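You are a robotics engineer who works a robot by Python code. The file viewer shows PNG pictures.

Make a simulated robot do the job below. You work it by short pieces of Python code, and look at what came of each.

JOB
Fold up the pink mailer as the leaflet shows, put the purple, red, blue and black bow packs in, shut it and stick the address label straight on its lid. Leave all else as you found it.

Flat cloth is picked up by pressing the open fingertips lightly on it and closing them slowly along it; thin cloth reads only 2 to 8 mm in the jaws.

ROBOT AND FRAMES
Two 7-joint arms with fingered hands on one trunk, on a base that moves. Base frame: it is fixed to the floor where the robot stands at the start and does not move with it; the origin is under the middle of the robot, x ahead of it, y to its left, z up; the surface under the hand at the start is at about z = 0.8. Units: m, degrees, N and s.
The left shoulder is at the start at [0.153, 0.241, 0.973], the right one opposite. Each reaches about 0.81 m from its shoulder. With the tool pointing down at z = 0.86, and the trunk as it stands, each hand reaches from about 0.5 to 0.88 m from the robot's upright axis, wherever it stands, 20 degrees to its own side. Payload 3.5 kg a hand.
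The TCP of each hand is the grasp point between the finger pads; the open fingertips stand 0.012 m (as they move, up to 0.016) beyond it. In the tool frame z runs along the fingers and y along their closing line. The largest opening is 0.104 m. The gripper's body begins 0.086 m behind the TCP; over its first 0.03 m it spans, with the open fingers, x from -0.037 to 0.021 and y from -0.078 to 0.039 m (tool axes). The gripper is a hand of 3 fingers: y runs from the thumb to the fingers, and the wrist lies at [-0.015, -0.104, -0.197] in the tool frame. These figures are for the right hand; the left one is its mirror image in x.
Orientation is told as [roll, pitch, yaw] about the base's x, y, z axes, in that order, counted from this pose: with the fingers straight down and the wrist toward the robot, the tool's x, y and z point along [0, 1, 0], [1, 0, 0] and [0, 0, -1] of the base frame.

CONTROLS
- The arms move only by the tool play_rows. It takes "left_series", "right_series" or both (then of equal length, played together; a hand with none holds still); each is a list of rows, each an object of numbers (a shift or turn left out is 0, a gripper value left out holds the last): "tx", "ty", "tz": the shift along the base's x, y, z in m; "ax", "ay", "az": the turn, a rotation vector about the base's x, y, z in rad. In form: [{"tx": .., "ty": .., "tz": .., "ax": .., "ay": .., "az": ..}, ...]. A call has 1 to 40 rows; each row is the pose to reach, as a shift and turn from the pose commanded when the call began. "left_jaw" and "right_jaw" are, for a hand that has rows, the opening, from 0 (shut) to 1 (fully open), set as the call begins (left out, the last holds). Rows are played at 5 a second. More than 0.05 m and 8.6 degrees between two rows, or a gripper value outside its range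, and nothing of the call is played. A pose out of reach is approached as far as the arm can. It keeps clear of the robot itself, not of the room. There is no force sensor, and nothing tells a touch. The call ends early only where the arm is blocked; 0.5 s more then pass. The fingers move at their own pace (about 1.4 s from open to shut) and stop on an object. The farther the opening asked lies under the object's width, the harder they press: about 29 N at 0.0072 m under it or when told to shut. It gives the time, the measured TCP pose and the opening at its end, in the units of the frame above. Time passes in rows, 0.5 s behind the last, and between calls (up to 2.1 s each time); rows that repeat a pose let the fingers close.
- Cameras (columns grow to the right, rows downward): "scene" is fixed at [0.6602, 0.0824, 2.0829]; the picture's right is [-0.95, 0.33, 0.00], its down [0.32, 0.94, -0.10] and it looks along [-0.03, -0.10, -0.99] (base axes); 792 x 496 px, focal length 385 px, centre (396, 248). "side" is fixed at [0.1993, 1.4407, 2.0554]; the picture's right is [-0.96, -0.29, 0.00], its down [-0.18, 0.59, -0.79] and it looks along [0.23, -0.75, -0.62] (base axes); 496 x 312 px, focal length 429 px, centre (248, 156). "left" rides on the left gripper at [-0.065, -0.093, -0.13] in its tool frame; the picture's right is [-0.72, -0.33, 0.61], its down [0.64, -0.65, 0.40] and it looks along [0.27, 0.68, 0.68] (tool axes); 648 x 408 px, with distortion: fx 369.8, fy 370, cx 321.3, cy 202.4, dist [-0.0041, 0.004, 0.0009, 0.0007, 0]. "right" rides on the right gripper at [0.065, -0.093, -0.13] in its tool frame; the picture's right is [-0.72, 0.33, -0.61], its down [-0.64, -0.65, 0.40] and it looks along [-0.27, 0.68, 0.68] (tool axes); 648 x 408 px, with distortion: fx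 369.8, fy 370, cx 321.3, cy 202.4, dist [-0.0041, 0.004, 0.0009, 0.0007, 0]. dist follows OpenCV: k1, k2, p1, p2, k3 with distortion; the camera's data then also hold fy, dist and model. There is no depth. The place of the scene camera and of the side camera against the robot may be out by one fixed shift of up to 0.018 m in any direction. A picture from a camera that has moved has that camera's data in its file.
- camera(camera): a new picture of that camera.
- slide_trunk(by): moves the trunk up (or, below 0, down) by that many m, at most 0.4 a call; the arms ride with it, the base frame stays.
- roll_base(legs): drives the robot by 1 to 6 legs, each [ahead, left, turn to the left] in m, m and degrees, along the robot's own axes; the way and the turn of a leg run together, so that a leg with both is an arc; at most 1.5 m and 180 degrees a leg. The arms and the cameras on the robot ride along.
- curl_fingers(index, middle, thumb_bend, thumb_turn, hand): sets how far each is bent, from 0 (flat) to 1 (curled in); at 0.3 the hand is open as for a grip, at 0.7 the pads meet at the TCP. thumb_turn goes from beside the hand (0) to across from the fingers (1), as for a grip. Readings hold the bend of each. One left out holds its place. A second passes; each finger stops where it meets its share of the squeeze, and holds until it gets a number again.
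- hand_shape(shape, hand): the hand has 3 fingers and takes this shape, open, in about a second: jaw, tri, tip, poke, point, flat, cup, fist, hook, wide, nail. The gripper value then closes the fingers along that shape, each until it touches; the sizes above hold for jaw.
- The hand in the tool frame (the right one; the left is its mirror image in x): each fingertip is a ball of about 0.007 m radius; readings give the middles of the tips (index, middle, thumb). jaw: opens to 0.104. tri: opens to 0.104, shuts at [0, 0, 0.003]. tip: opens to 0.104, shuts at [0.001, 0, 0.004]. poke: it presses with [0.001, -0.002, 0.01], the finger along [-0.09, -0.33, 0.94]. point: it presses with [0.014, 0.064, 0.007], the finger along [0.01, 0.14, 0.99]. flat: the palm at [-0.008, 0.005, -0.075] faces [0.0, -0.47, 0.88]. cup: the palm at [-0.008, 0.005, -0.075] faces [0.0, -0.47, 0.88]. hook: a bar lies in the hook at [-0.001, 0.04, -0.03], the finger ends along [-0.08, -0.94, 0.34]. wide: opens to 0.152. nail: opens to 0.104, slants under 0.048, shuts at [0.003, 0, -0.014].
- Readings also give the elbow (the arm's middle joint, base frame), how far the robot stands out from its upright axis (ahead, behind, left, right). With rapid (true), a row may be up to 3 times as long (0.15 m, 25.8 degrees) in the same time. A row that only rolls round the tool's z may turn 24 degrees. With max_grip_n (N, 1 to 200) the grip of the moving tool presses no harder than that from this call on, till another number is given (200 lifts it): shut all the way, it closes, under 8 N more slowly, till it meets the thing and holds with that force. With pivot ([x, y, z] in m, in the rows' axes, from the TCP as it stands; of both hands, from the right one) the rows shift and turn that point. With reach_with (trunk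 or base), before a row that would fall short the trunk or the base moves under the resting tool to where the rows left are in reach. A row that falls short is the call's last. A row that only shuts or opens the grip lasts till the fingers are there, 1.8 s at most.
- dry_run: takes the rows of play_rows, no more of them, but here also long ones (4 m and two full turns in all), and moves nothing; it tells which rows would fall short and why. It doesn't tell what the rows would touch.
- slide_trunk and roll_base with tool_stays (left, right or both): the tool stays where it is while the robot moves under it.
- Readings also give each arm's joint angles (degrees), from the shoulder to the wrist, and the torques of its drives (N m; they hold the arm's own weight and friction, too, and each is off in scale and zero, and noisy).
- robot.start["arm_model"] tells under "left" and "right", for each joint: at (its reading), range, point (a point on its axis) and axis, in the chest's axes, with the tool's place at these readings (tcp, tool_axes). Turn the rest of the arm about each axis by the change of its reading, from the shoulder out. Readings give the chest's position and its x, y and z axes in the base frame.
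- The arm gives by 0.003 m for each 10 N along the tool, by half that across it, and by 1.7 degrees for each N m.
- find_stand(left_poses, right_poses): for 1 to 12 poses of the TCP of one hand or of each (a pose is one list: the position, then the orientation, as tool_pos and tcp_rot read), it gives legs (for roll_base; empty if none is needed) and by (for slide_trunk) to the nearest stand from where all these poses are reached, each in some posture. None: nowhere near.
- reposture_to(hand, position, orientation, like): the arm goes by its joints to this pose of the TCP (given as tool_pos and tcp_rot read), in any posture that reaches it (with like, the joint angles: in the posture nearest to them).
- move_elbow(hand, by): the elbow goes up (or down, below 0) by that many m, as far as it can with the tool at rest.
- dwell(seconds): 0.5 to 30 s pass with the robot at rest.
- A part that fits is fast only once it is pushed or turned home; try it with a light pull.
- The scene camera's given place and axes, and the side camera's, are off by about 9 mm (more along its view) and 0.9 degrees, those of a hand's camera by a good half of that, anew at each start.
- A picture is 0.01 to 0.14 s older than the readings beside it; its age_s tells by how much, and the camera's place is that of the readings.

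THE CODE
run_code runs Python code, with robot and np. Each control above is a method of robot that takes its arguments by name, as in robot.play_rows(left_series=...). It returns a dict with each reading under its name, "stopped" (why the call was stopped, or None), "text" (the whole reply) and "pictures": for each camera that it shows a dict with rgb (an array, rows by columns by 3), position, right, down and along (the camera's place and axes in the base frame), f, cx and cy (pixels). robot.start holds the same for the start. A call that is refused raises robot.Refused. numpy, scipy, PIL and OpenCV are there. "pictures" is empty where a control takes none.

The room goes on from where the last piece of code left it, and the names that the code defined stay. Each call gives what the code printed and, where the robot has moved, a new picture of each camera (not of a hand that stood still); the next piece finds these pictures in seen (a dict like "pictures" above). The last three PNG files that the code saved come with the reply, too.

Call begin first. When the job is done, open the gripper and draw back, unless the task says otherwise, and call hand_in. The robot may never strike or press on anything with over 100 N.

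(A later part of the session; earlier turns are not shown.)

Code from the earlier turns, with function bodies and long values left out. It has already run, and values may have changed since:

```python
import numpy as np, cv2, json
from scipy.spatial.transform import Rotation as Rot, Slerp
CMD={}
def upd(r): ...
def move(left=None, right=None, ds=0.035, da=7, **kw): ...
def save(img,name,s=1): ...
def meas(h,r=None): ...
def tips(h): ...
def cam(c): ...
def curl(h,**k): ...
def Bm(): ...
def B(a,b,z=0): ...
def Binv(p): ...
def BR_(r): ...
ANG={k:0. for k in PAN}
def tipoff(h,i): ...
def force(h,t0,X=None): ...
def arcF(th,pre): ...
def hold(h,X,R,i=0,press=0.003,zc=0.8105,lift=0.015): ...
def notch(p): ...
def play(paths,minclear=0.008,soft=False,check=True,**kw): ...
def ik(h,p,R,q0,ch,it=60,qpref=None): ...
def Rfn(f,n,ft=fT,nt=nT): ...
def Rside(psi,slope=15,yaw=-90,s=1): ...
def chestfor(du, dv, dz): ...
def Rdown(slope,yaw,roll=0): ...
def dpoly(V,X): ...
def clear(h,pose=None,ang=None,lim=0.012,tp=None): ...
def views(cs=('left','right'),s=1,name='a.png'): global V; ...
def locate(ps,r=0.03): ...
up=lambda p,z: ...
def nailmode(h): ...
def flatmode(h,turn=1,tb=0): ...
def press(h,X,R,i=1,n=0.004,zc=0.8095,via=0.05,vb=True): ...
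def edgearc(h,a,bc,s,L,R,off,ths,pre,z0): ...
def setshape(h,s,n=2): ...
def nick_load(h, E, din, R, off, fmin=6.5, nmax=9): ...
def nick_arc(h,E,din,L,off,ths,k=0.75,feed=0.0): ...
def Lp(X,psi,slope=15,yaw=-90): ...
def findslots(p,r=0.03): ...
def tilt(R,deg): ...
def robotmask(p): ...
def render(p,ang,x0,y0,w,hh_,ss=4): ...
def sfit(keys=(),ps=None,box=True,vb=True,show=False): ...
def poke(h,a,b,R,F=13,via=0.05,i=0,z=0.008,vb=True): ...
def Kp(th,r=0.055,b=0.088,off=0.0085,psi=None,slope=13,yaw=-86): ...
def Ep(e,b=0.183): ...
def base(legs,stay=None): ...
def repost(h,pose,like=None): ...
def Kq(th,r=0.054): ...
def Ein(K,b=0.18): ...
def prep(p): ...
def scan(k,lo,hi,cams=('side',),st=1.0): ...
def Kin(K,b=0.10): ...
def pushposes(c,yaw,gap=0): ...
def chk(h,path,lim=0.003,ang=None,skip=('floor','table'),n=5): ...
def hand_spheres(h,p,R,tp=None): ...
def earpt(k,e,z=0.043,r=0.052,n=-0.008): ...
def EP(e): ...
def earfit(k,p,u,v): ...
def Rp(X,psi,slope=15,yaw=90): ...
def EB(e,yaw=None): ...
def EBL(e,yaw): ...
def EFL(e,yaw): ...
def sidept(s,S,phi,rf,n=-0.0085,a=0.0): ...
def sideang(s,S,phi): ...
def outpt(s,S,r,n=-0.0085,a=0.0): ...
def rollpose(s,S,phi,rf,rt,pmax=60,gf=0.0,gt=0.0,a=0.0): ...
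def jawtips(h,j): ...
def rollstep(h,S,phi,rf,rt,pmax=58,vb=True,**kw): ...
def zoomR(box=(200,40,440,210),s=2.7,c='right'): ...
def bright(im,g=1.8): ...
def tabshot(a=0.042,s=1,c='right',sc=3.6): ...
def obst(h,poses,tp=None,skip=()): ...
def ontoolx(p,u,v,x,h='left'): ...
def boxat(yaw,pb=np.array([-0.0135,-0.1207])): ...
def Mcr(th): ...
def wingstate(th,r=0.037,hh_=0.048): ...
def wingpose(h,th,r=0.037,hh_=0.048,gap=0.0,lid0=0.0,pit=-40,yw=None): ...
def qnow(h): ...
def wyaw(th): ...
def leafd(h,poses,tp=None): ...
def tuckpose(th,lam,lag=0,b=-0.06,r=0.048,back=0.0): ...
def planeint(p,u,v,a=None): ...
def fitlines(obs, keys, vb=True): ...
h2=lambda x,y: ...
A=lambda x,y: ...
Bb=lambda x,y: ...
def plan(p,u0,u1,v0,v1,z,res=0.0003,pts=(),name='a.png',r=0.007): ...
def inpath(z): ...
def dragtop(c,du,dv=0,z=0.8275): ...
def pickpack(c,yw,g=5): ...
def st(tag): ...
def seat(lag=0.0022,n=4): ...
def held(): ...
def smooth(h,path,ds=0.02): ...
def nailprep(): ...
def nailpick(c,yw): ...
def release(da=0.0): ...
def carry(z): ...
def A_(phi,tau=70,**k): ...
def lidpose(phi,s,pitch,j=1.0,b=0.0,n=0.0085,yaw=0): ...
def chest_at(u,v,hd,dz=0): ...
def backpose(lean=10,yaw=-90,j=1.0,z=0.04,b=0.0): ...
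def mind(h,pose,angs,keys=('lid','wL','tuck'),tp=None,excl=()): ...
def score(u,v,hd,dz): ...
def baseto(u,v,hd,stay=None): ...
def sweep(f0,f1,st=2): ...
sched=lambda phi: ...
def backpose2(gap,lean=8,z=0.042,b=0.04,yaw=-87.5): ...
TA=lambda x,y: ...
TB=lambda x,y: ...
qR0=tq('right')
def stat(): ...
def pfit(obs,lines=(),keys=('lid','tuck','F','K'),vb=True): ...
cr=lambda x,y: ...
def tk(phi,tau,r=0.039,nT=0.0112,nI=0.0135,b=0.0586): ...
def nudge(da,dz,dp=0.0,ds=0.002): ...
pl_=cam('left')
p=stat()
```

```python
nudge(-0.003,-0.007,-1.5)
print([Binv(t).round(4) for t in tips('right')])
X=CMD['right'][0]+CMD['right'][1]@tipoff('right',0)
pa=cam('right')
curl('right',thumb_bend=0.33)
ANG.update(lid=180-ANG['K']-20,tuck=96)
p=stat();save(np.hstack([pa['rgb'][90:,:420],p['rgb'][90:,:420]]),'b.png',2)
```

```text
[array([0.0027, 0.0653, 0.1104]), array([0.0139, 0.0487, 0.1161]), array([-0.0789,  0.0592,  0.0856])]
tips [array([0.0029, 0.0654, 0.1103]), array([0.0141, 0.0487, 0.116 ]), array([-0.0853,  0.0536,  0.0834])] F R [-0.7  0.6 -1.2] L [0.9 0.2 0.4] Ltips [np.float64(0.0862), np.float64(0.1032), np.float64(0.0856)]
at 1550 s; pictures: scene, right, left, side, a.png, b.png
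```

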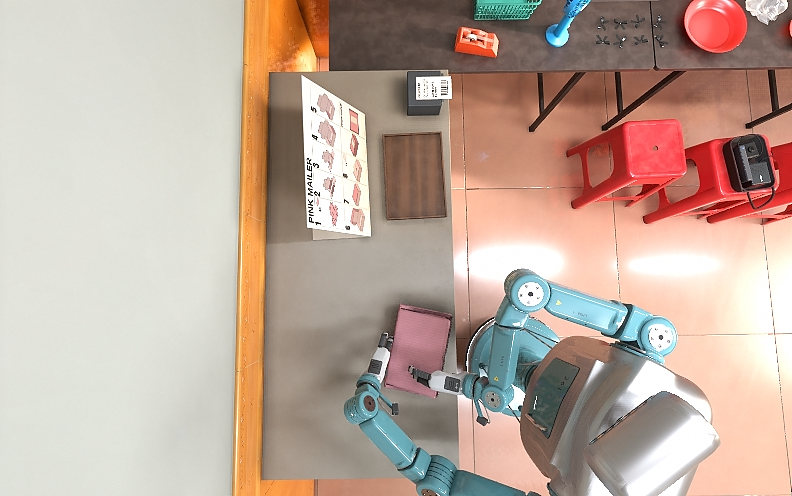

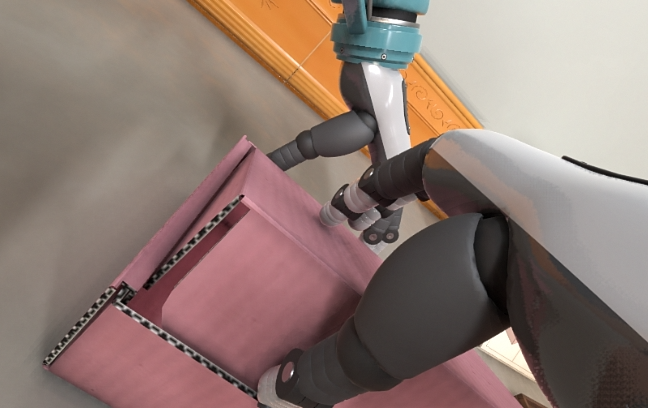

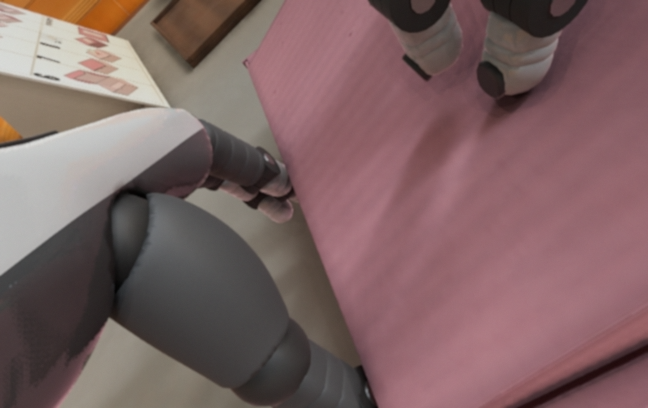

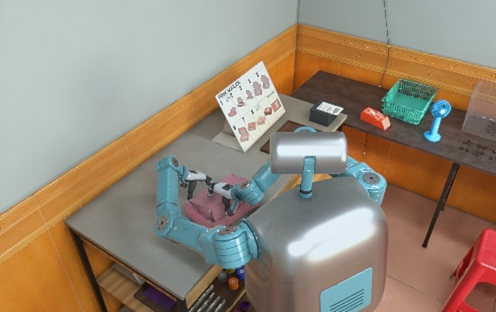

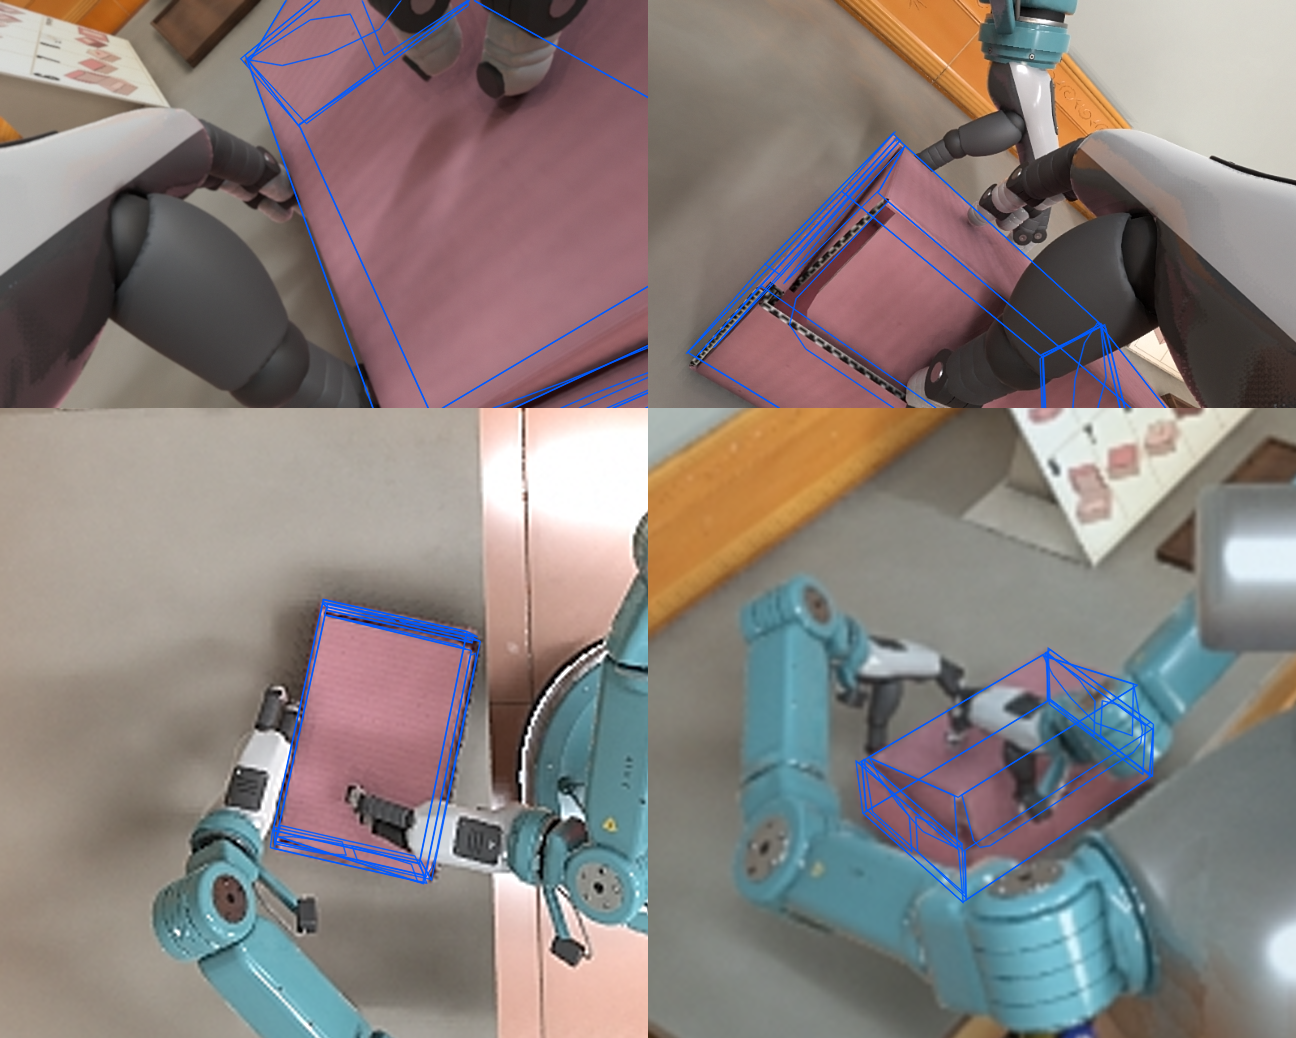

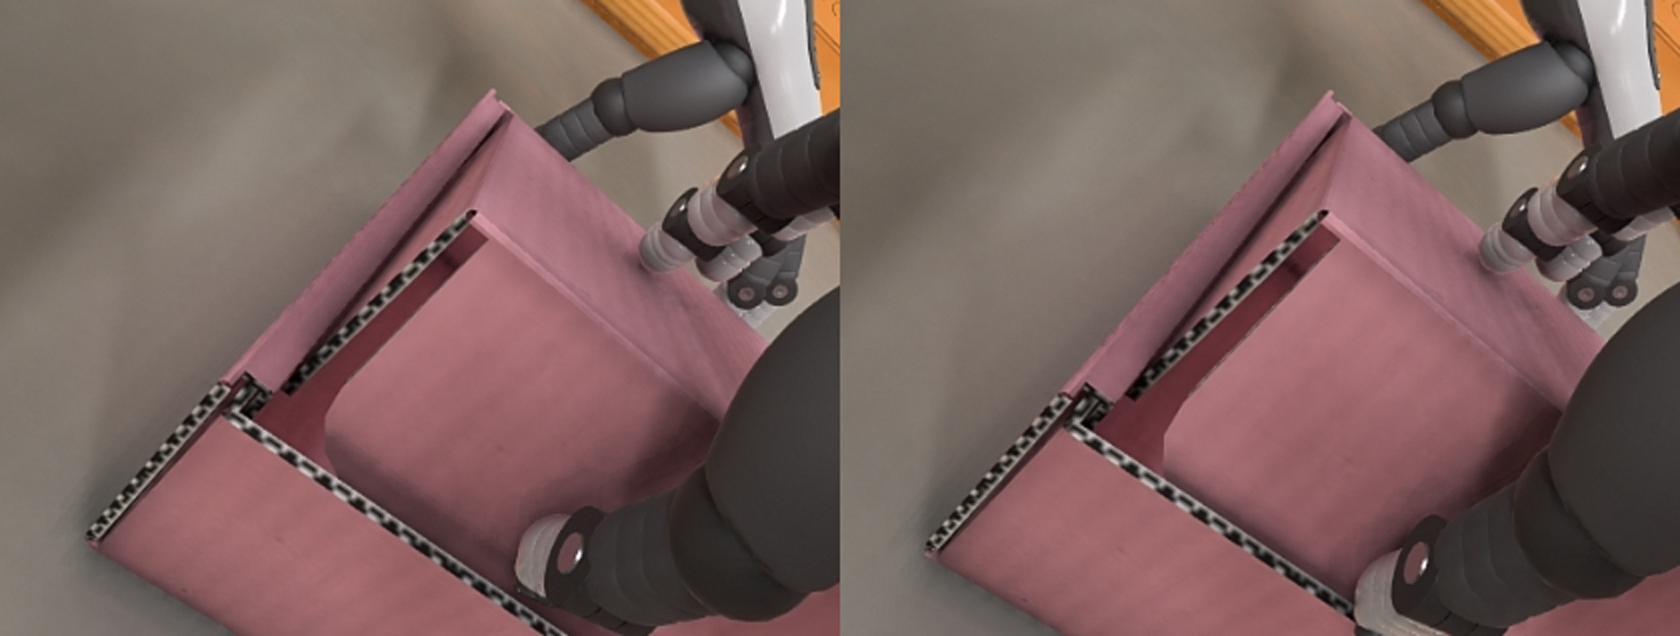

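```python
def inudge(da,dz,dp=0.0,ds=0.002,db=0.0):
    p0,R=CMD['right'];X=p0+R@tipoff('right',0)
    R2=Rot.from_rotvec(Bm()@[0,1,0]*np.radians(dp)).as_matrix()@R
    move(right=(X+Bm()@[da,db,dz]-R2@tipoff('right',0),R2),ds=ds,da=2)
inudge(0,-0.001,5);inudge(0,-0.003,12)
curl('right',thumb_bend=0.25)
print([Binv(t).round(4) for t in tips('right')])
inudge(-0.005,-0.012,6)
ANG.update(lid=180-ANG['K']-8,tuck=94)
p=stat()
```

```text
[array([0.0056, 0.0636, 0.1083]), array([0.0156, 0.0464, 0.1104]), array([-0.1066,  0.0535,  0.1121])]
tips [array([0.0002, 0.0633, 0.0992]), array([0.0104, 0.0461, 0.1004]), array([-0.111 ,  0.0534,  0.1145])] F R [ 1.5 -0.6  2.5] L [ 0.1 -0.2  0.1] Ltips [np.float64(0.0861), np.float64(0.1032), np.float64(0.0872)]
at 1556 s; pictures: scene, right, left, side, a.png, b.png
```

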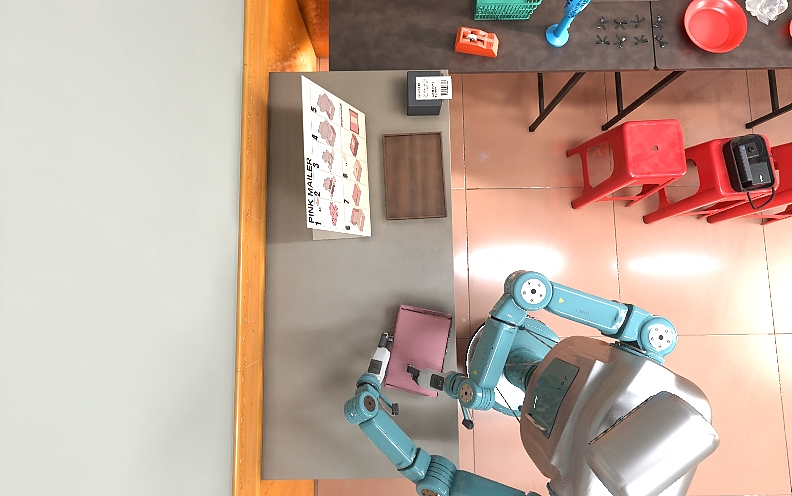

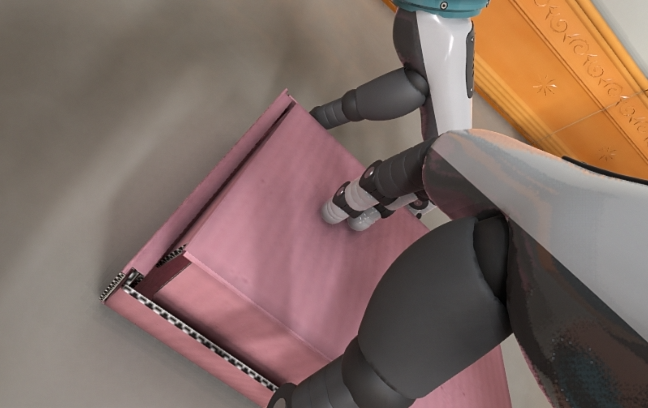

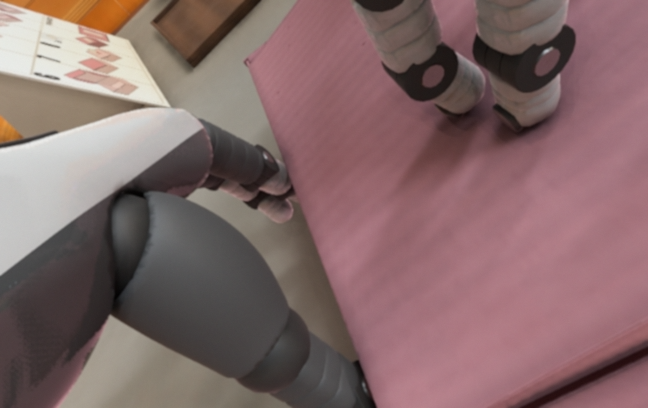

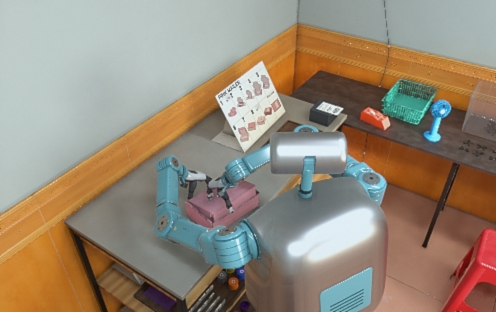

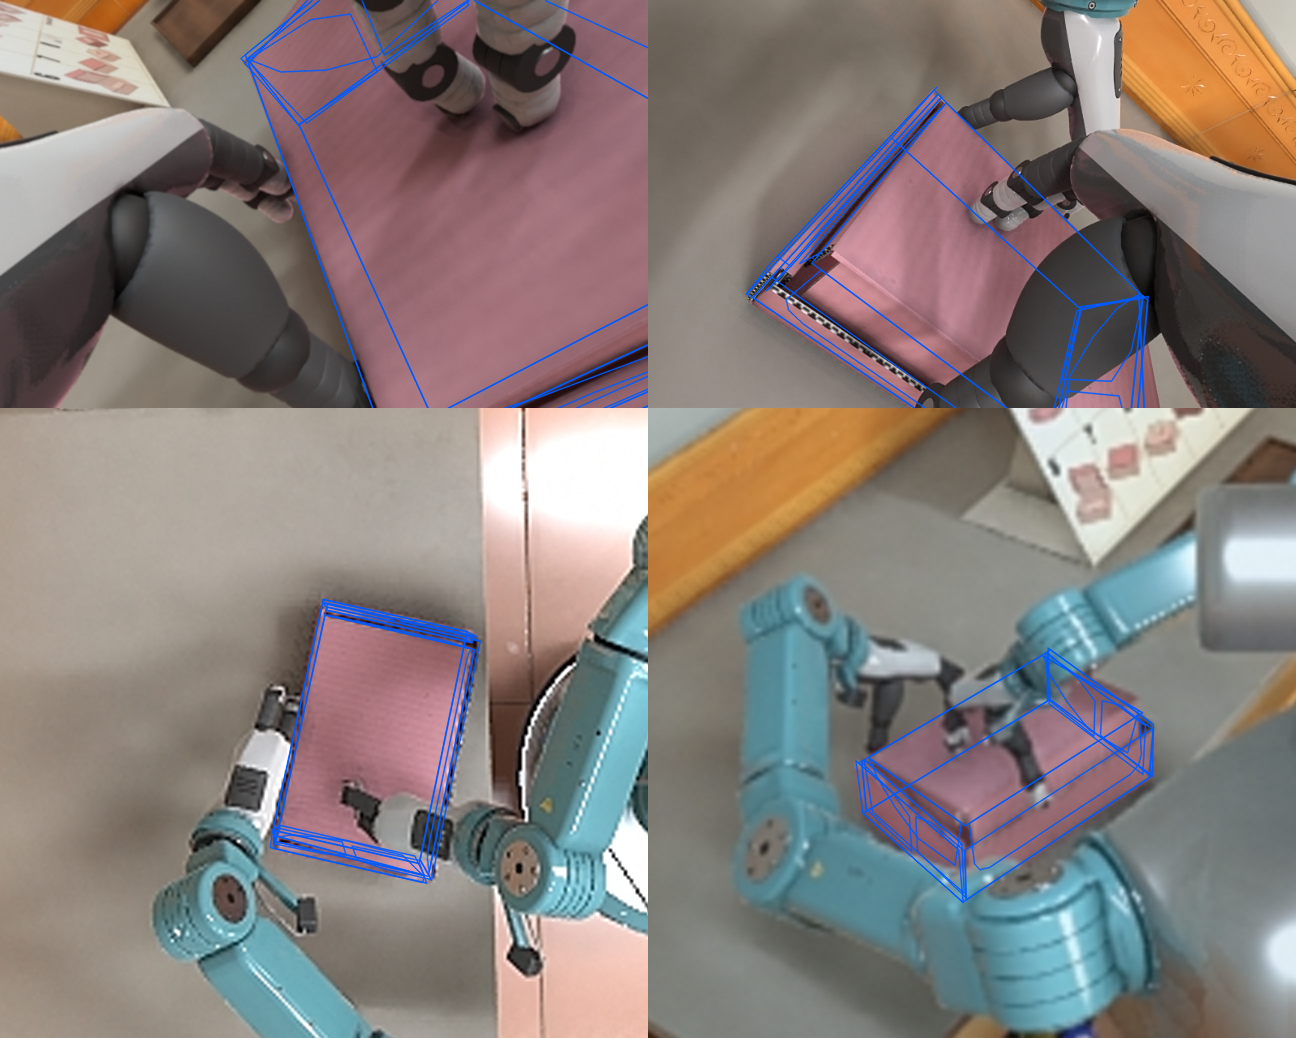

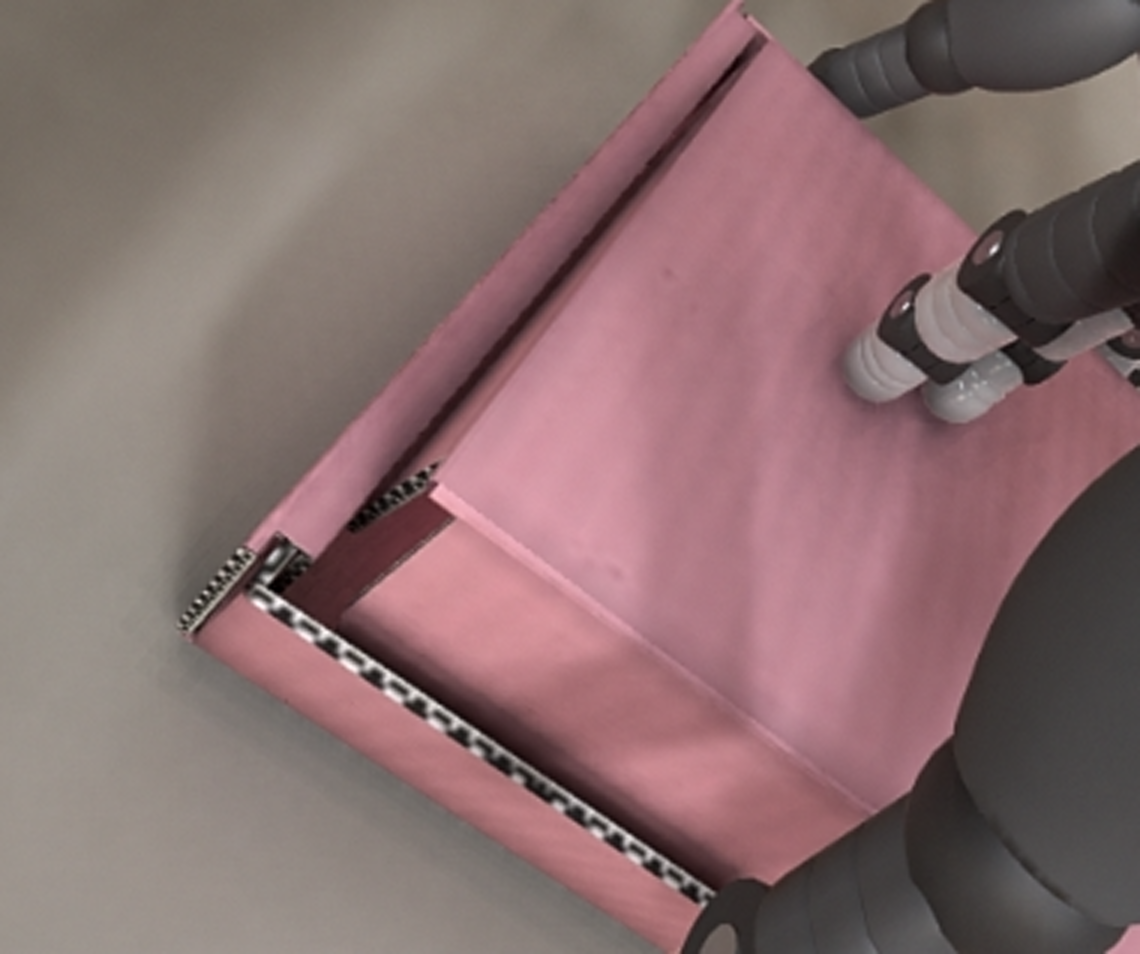

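```python
for k in range(6):
    inudge(-0.0007,-0.003,0.6)
    F=force('right',qR0);print(k,[Binv(t).round(4) for t in tips('right')[:2]],F.round(1),(meas('right')[0]-CMD['right'][0]).round(4))
    if F[2]>12: break
ANG.update(lid=180-ANG['K']-1,tuck=90)
p=stat()
```

```text
0 [array([0.0006, 0.0632, 0.0939]), array([0.0108, 0.046 , 0.0949])] [1.8 0.  1.3] [ 0.0015 -0.0006  0.0017]
1 [array([-0.0015,  0.0628,  0.09  ]), array([0.0096, 0.0451, 0.0912])] [ 2.  -0.4  1. ] [ 0.0001 -0.0008  0.0012]
2 [array([-0.0028,  0.0634,  0.0887]), array([0.0079, 0.0465, 0.0881])] [ 0.4 -0.7  0.5] [ 0.0009 -0.0002  0.0014]
3 [array([-0.003 ,  0.065 ,  0.0859]), array([0.0087, 0.0484, 0.0861])] [ 0.4 -0.6  1.2] [0.0028 0.0015 0.0024]
4 [array([-0.0041,  0.0622,  0.0817]), array([0.0086, 0.0454, 0.0819])] [ 0.9 -0.5  1.6] [ 0.0019 -0.0011  0.0013]
5 [array([-0.0056,  0.0638,  0.0794]), array([0.009 , 0.0474, 0.0794])] [ 1.5 -1.1  2.7] [0.0014 0.0005 0.0017]
tips [array([-0.0056,  0.0638,  0.0794]), array([0.009 , 0.0474, 0.0794]), array([-0.1134,  0.0545,  0.1008])] F R [ 1.5 -1.1  2.7] L [ 0.1 -0.1  0.4] Ltips [np.float64(0.086), np.float64(0.1032), np.float64(0.0871)]
at 1561 s; pictures: scene, right, side, a.png, b.png
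```

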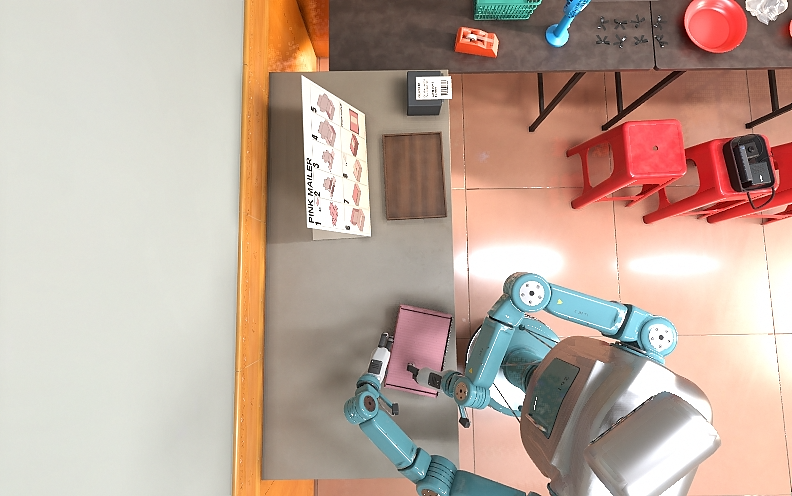

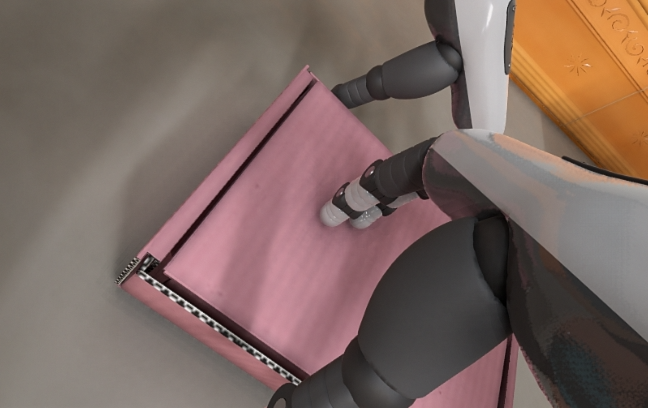

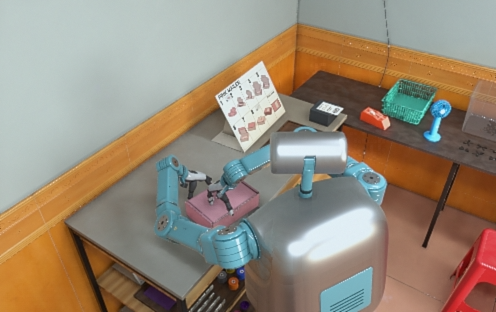

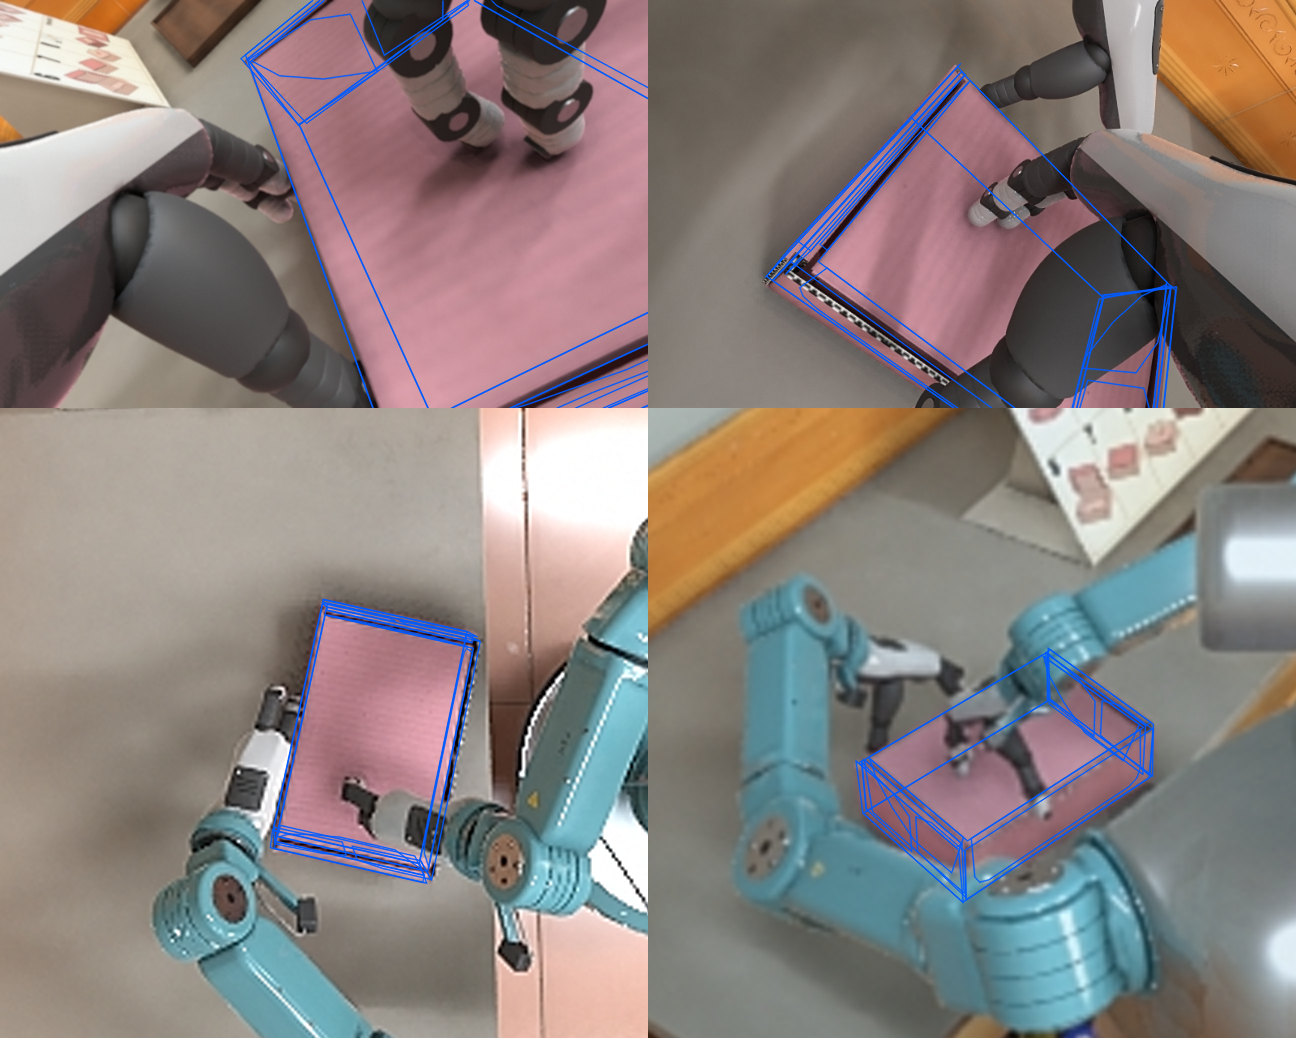

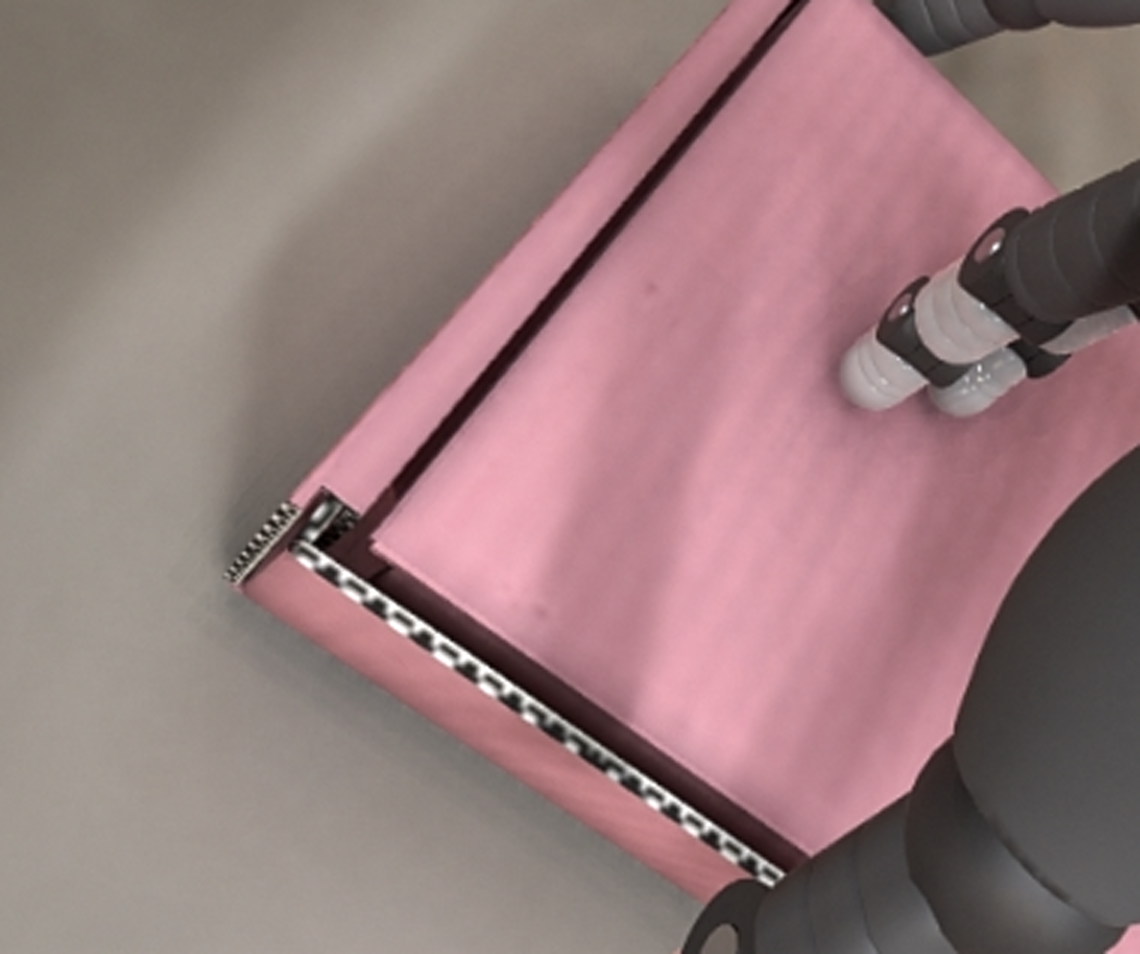

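```python
for k in range(4):
    inudge(0,-0.0015,0)
    F=force('right',qR0);print(k,[Binv(t).round(4) for t in tips('right')[:2]],F.round(1),(meas('right')[0]-CMD['right'][0]).round(4))
    if F[2]>7: break
pa=cam('right');upd(robot.dwell(seconds=1))
inudge(0,0.012,0,ds=0.0015);inudge(0,0.015,0,ds=0.003)
p=stat();save(np.hstack([pa['rgb'][40:,:420],p['rgb'][40:,:420]]),'b.png',2)
```

```text
0 [array([-0.0052,  0.0638,  0.0792]), array([0.0088, 0.0465, 0.0793])] [ 0.2 -1.5  5.5] [0.0017 0.0004 0.0029]
1 [array([-0.0041,  0.0633,  0.0803]), array([0.0098, 0.046 , 0.0803])] [ 0.1 -1.8  7.5] [ 0.0026 -0.0003  0.0051]
tips [array([-0.0055,  0.0622,  0.1025]), array([0.0067, 0.0449, 0.1028]), array([-0.1131,  0.0529,  0.1246])] F R [ 0.8 -0.  -2.8] L [ 0.1 -0.1  0.3] Ltips [np.float64(0.0861), np.float64(0.1032), np.float64(0.0872)]
at 1566 s; pictures: scene, right, side, a.png, b.png
```

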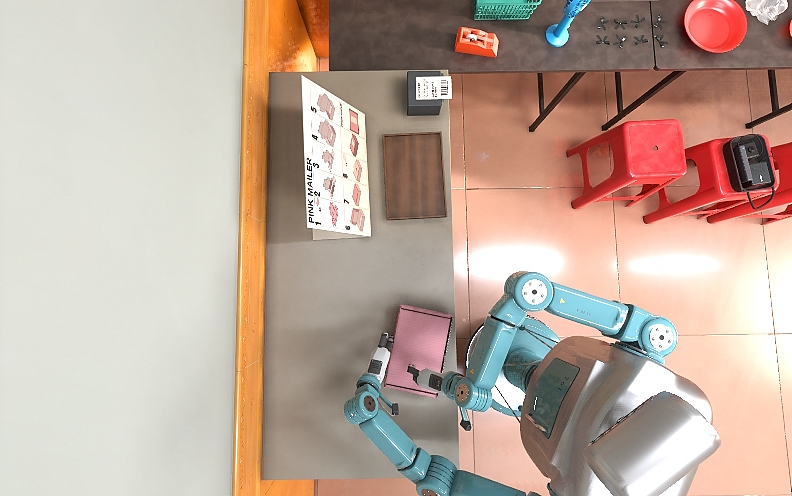

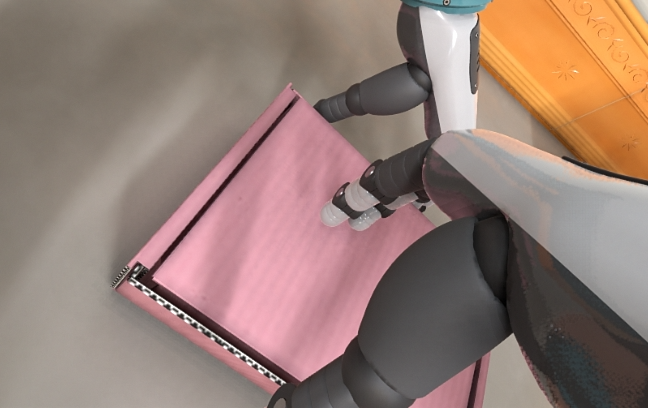

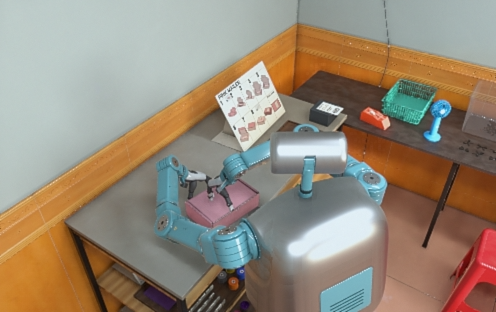

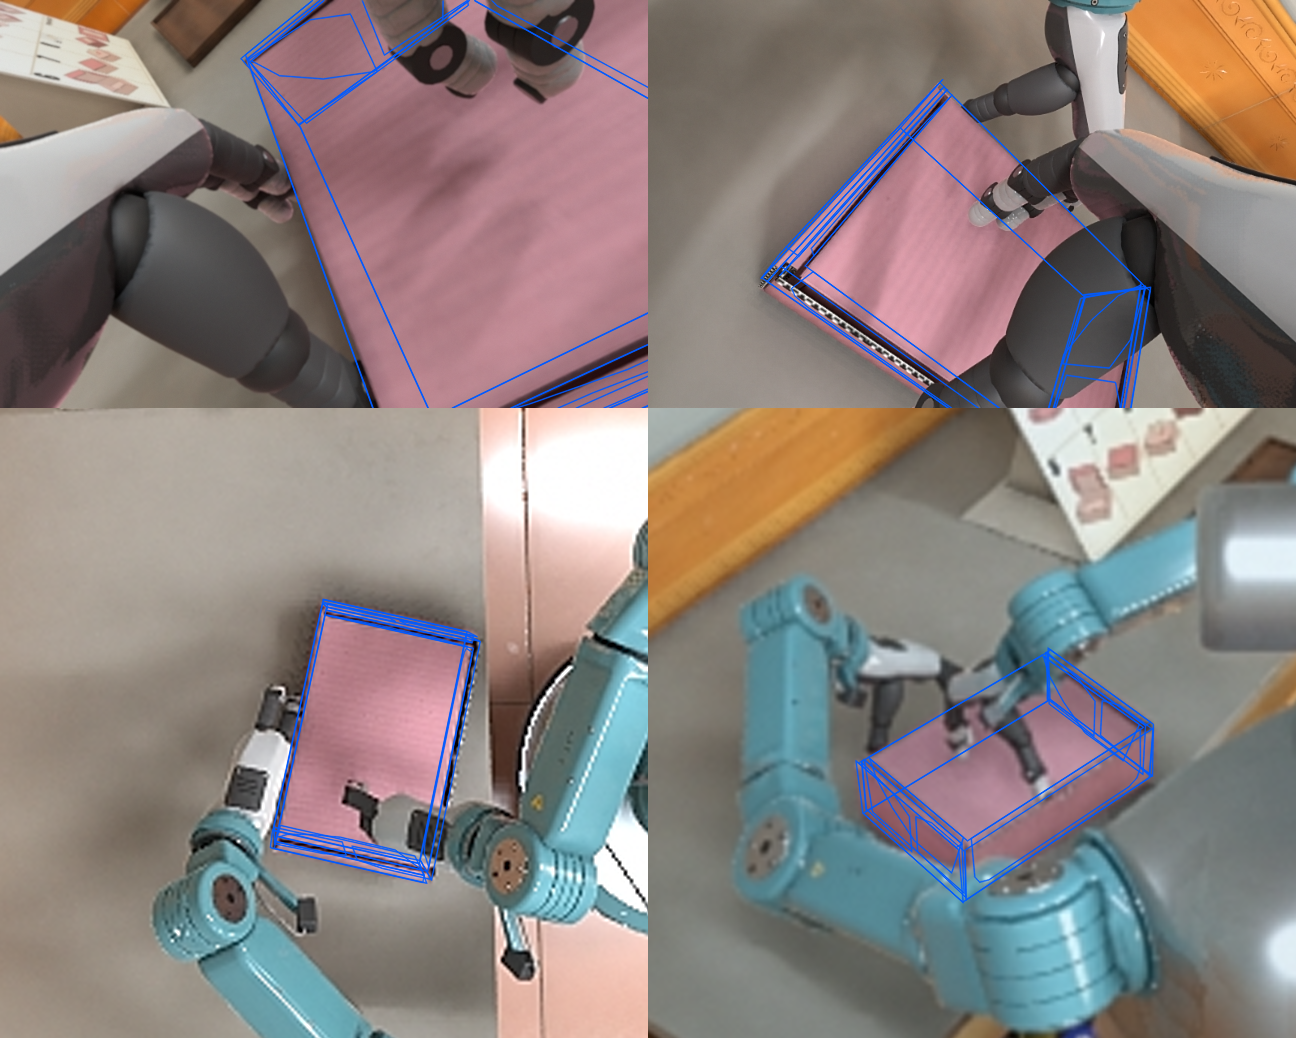

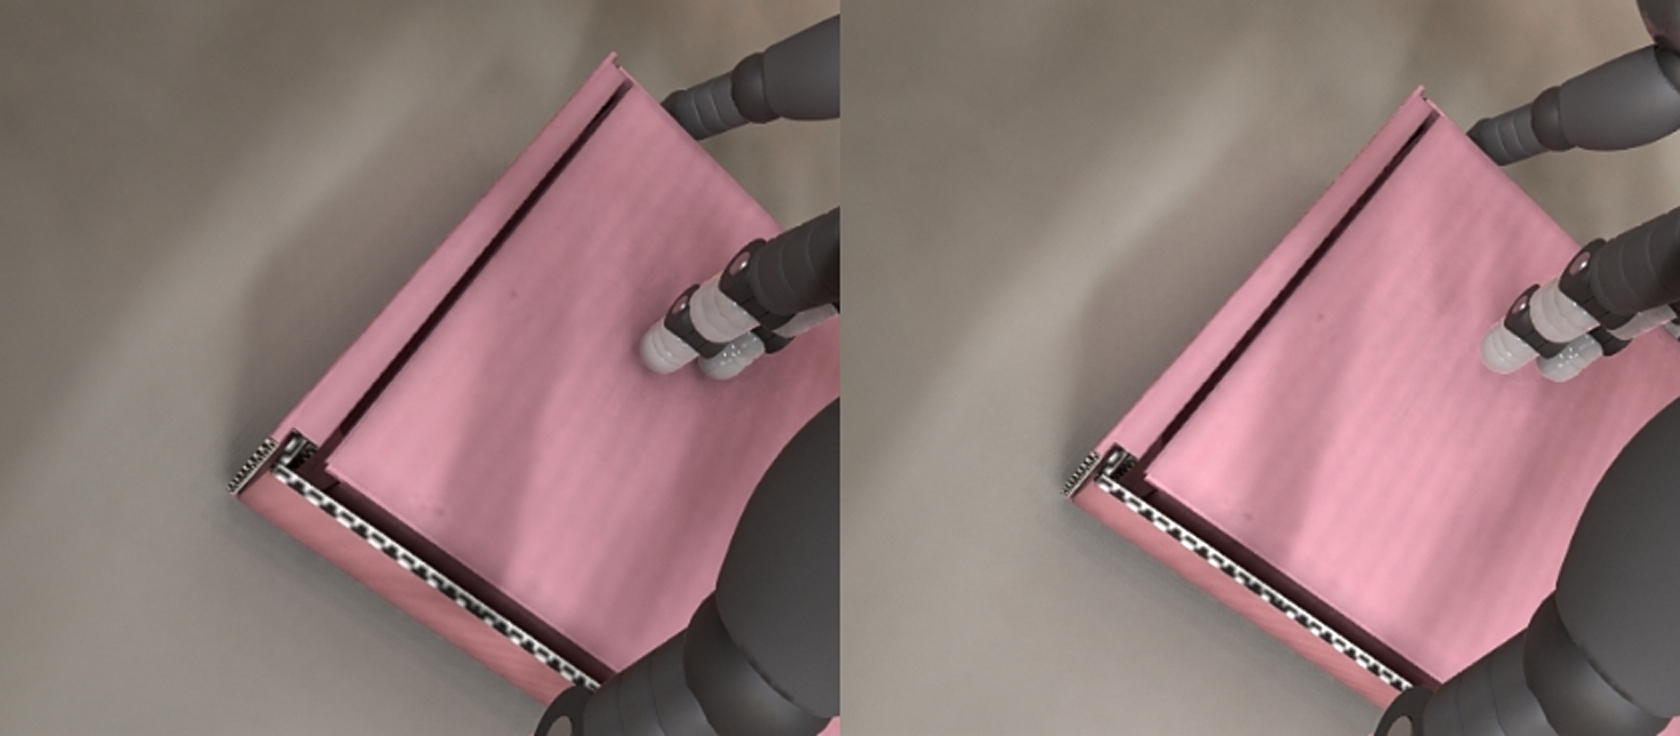

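```python
Pl=CMD['left']
move(left=[(Pl[0]+Bm()@[0.015,0,0.0],None),(Pl[0]+Bm()@[0.02,0,0.09],None)],right=[up(CMD['right'],0.03),up(CMD['right'],0.05)],ds=0.015)
lp=[(Pl[0]+Bm()@[0.0,0.19,0.10],Pl[1]),(B(-0.02,0.27,0.12),Rot.from_rotvec(Bm()@[-1,0,0]*np.radians(5)).as_matrix()@BR_([0,-30,-62]))]
rp=[(B(-0.07,-0.05,0.17),BR_([0,-5,5])),(B(-0.10,-0.17,0.10),BR_([0,-15,20]))]
print(chk('left',lp,lim=0.02),chk('right',rp,lim=0.02))
move(left=lp,right=rp)
setshape('right','jaw')
views();save(np.hstack([cam('left')['rgb'],cam('right')['rgb']]),'b.png',1.4)
```

```text
left contacts {} | every row is in reach
right contacts {} | every row is in reach
True True
right jaw [0.3, 0.3, 0.3, 0.97] [[0.0057, 0.0588, 0.003], [-0.0116, 0.059, 0.004], [0.0002, -0.0604, 0.0016]]
at 1573 s; pictures: scene, right, left, side, a.png, b.png
```

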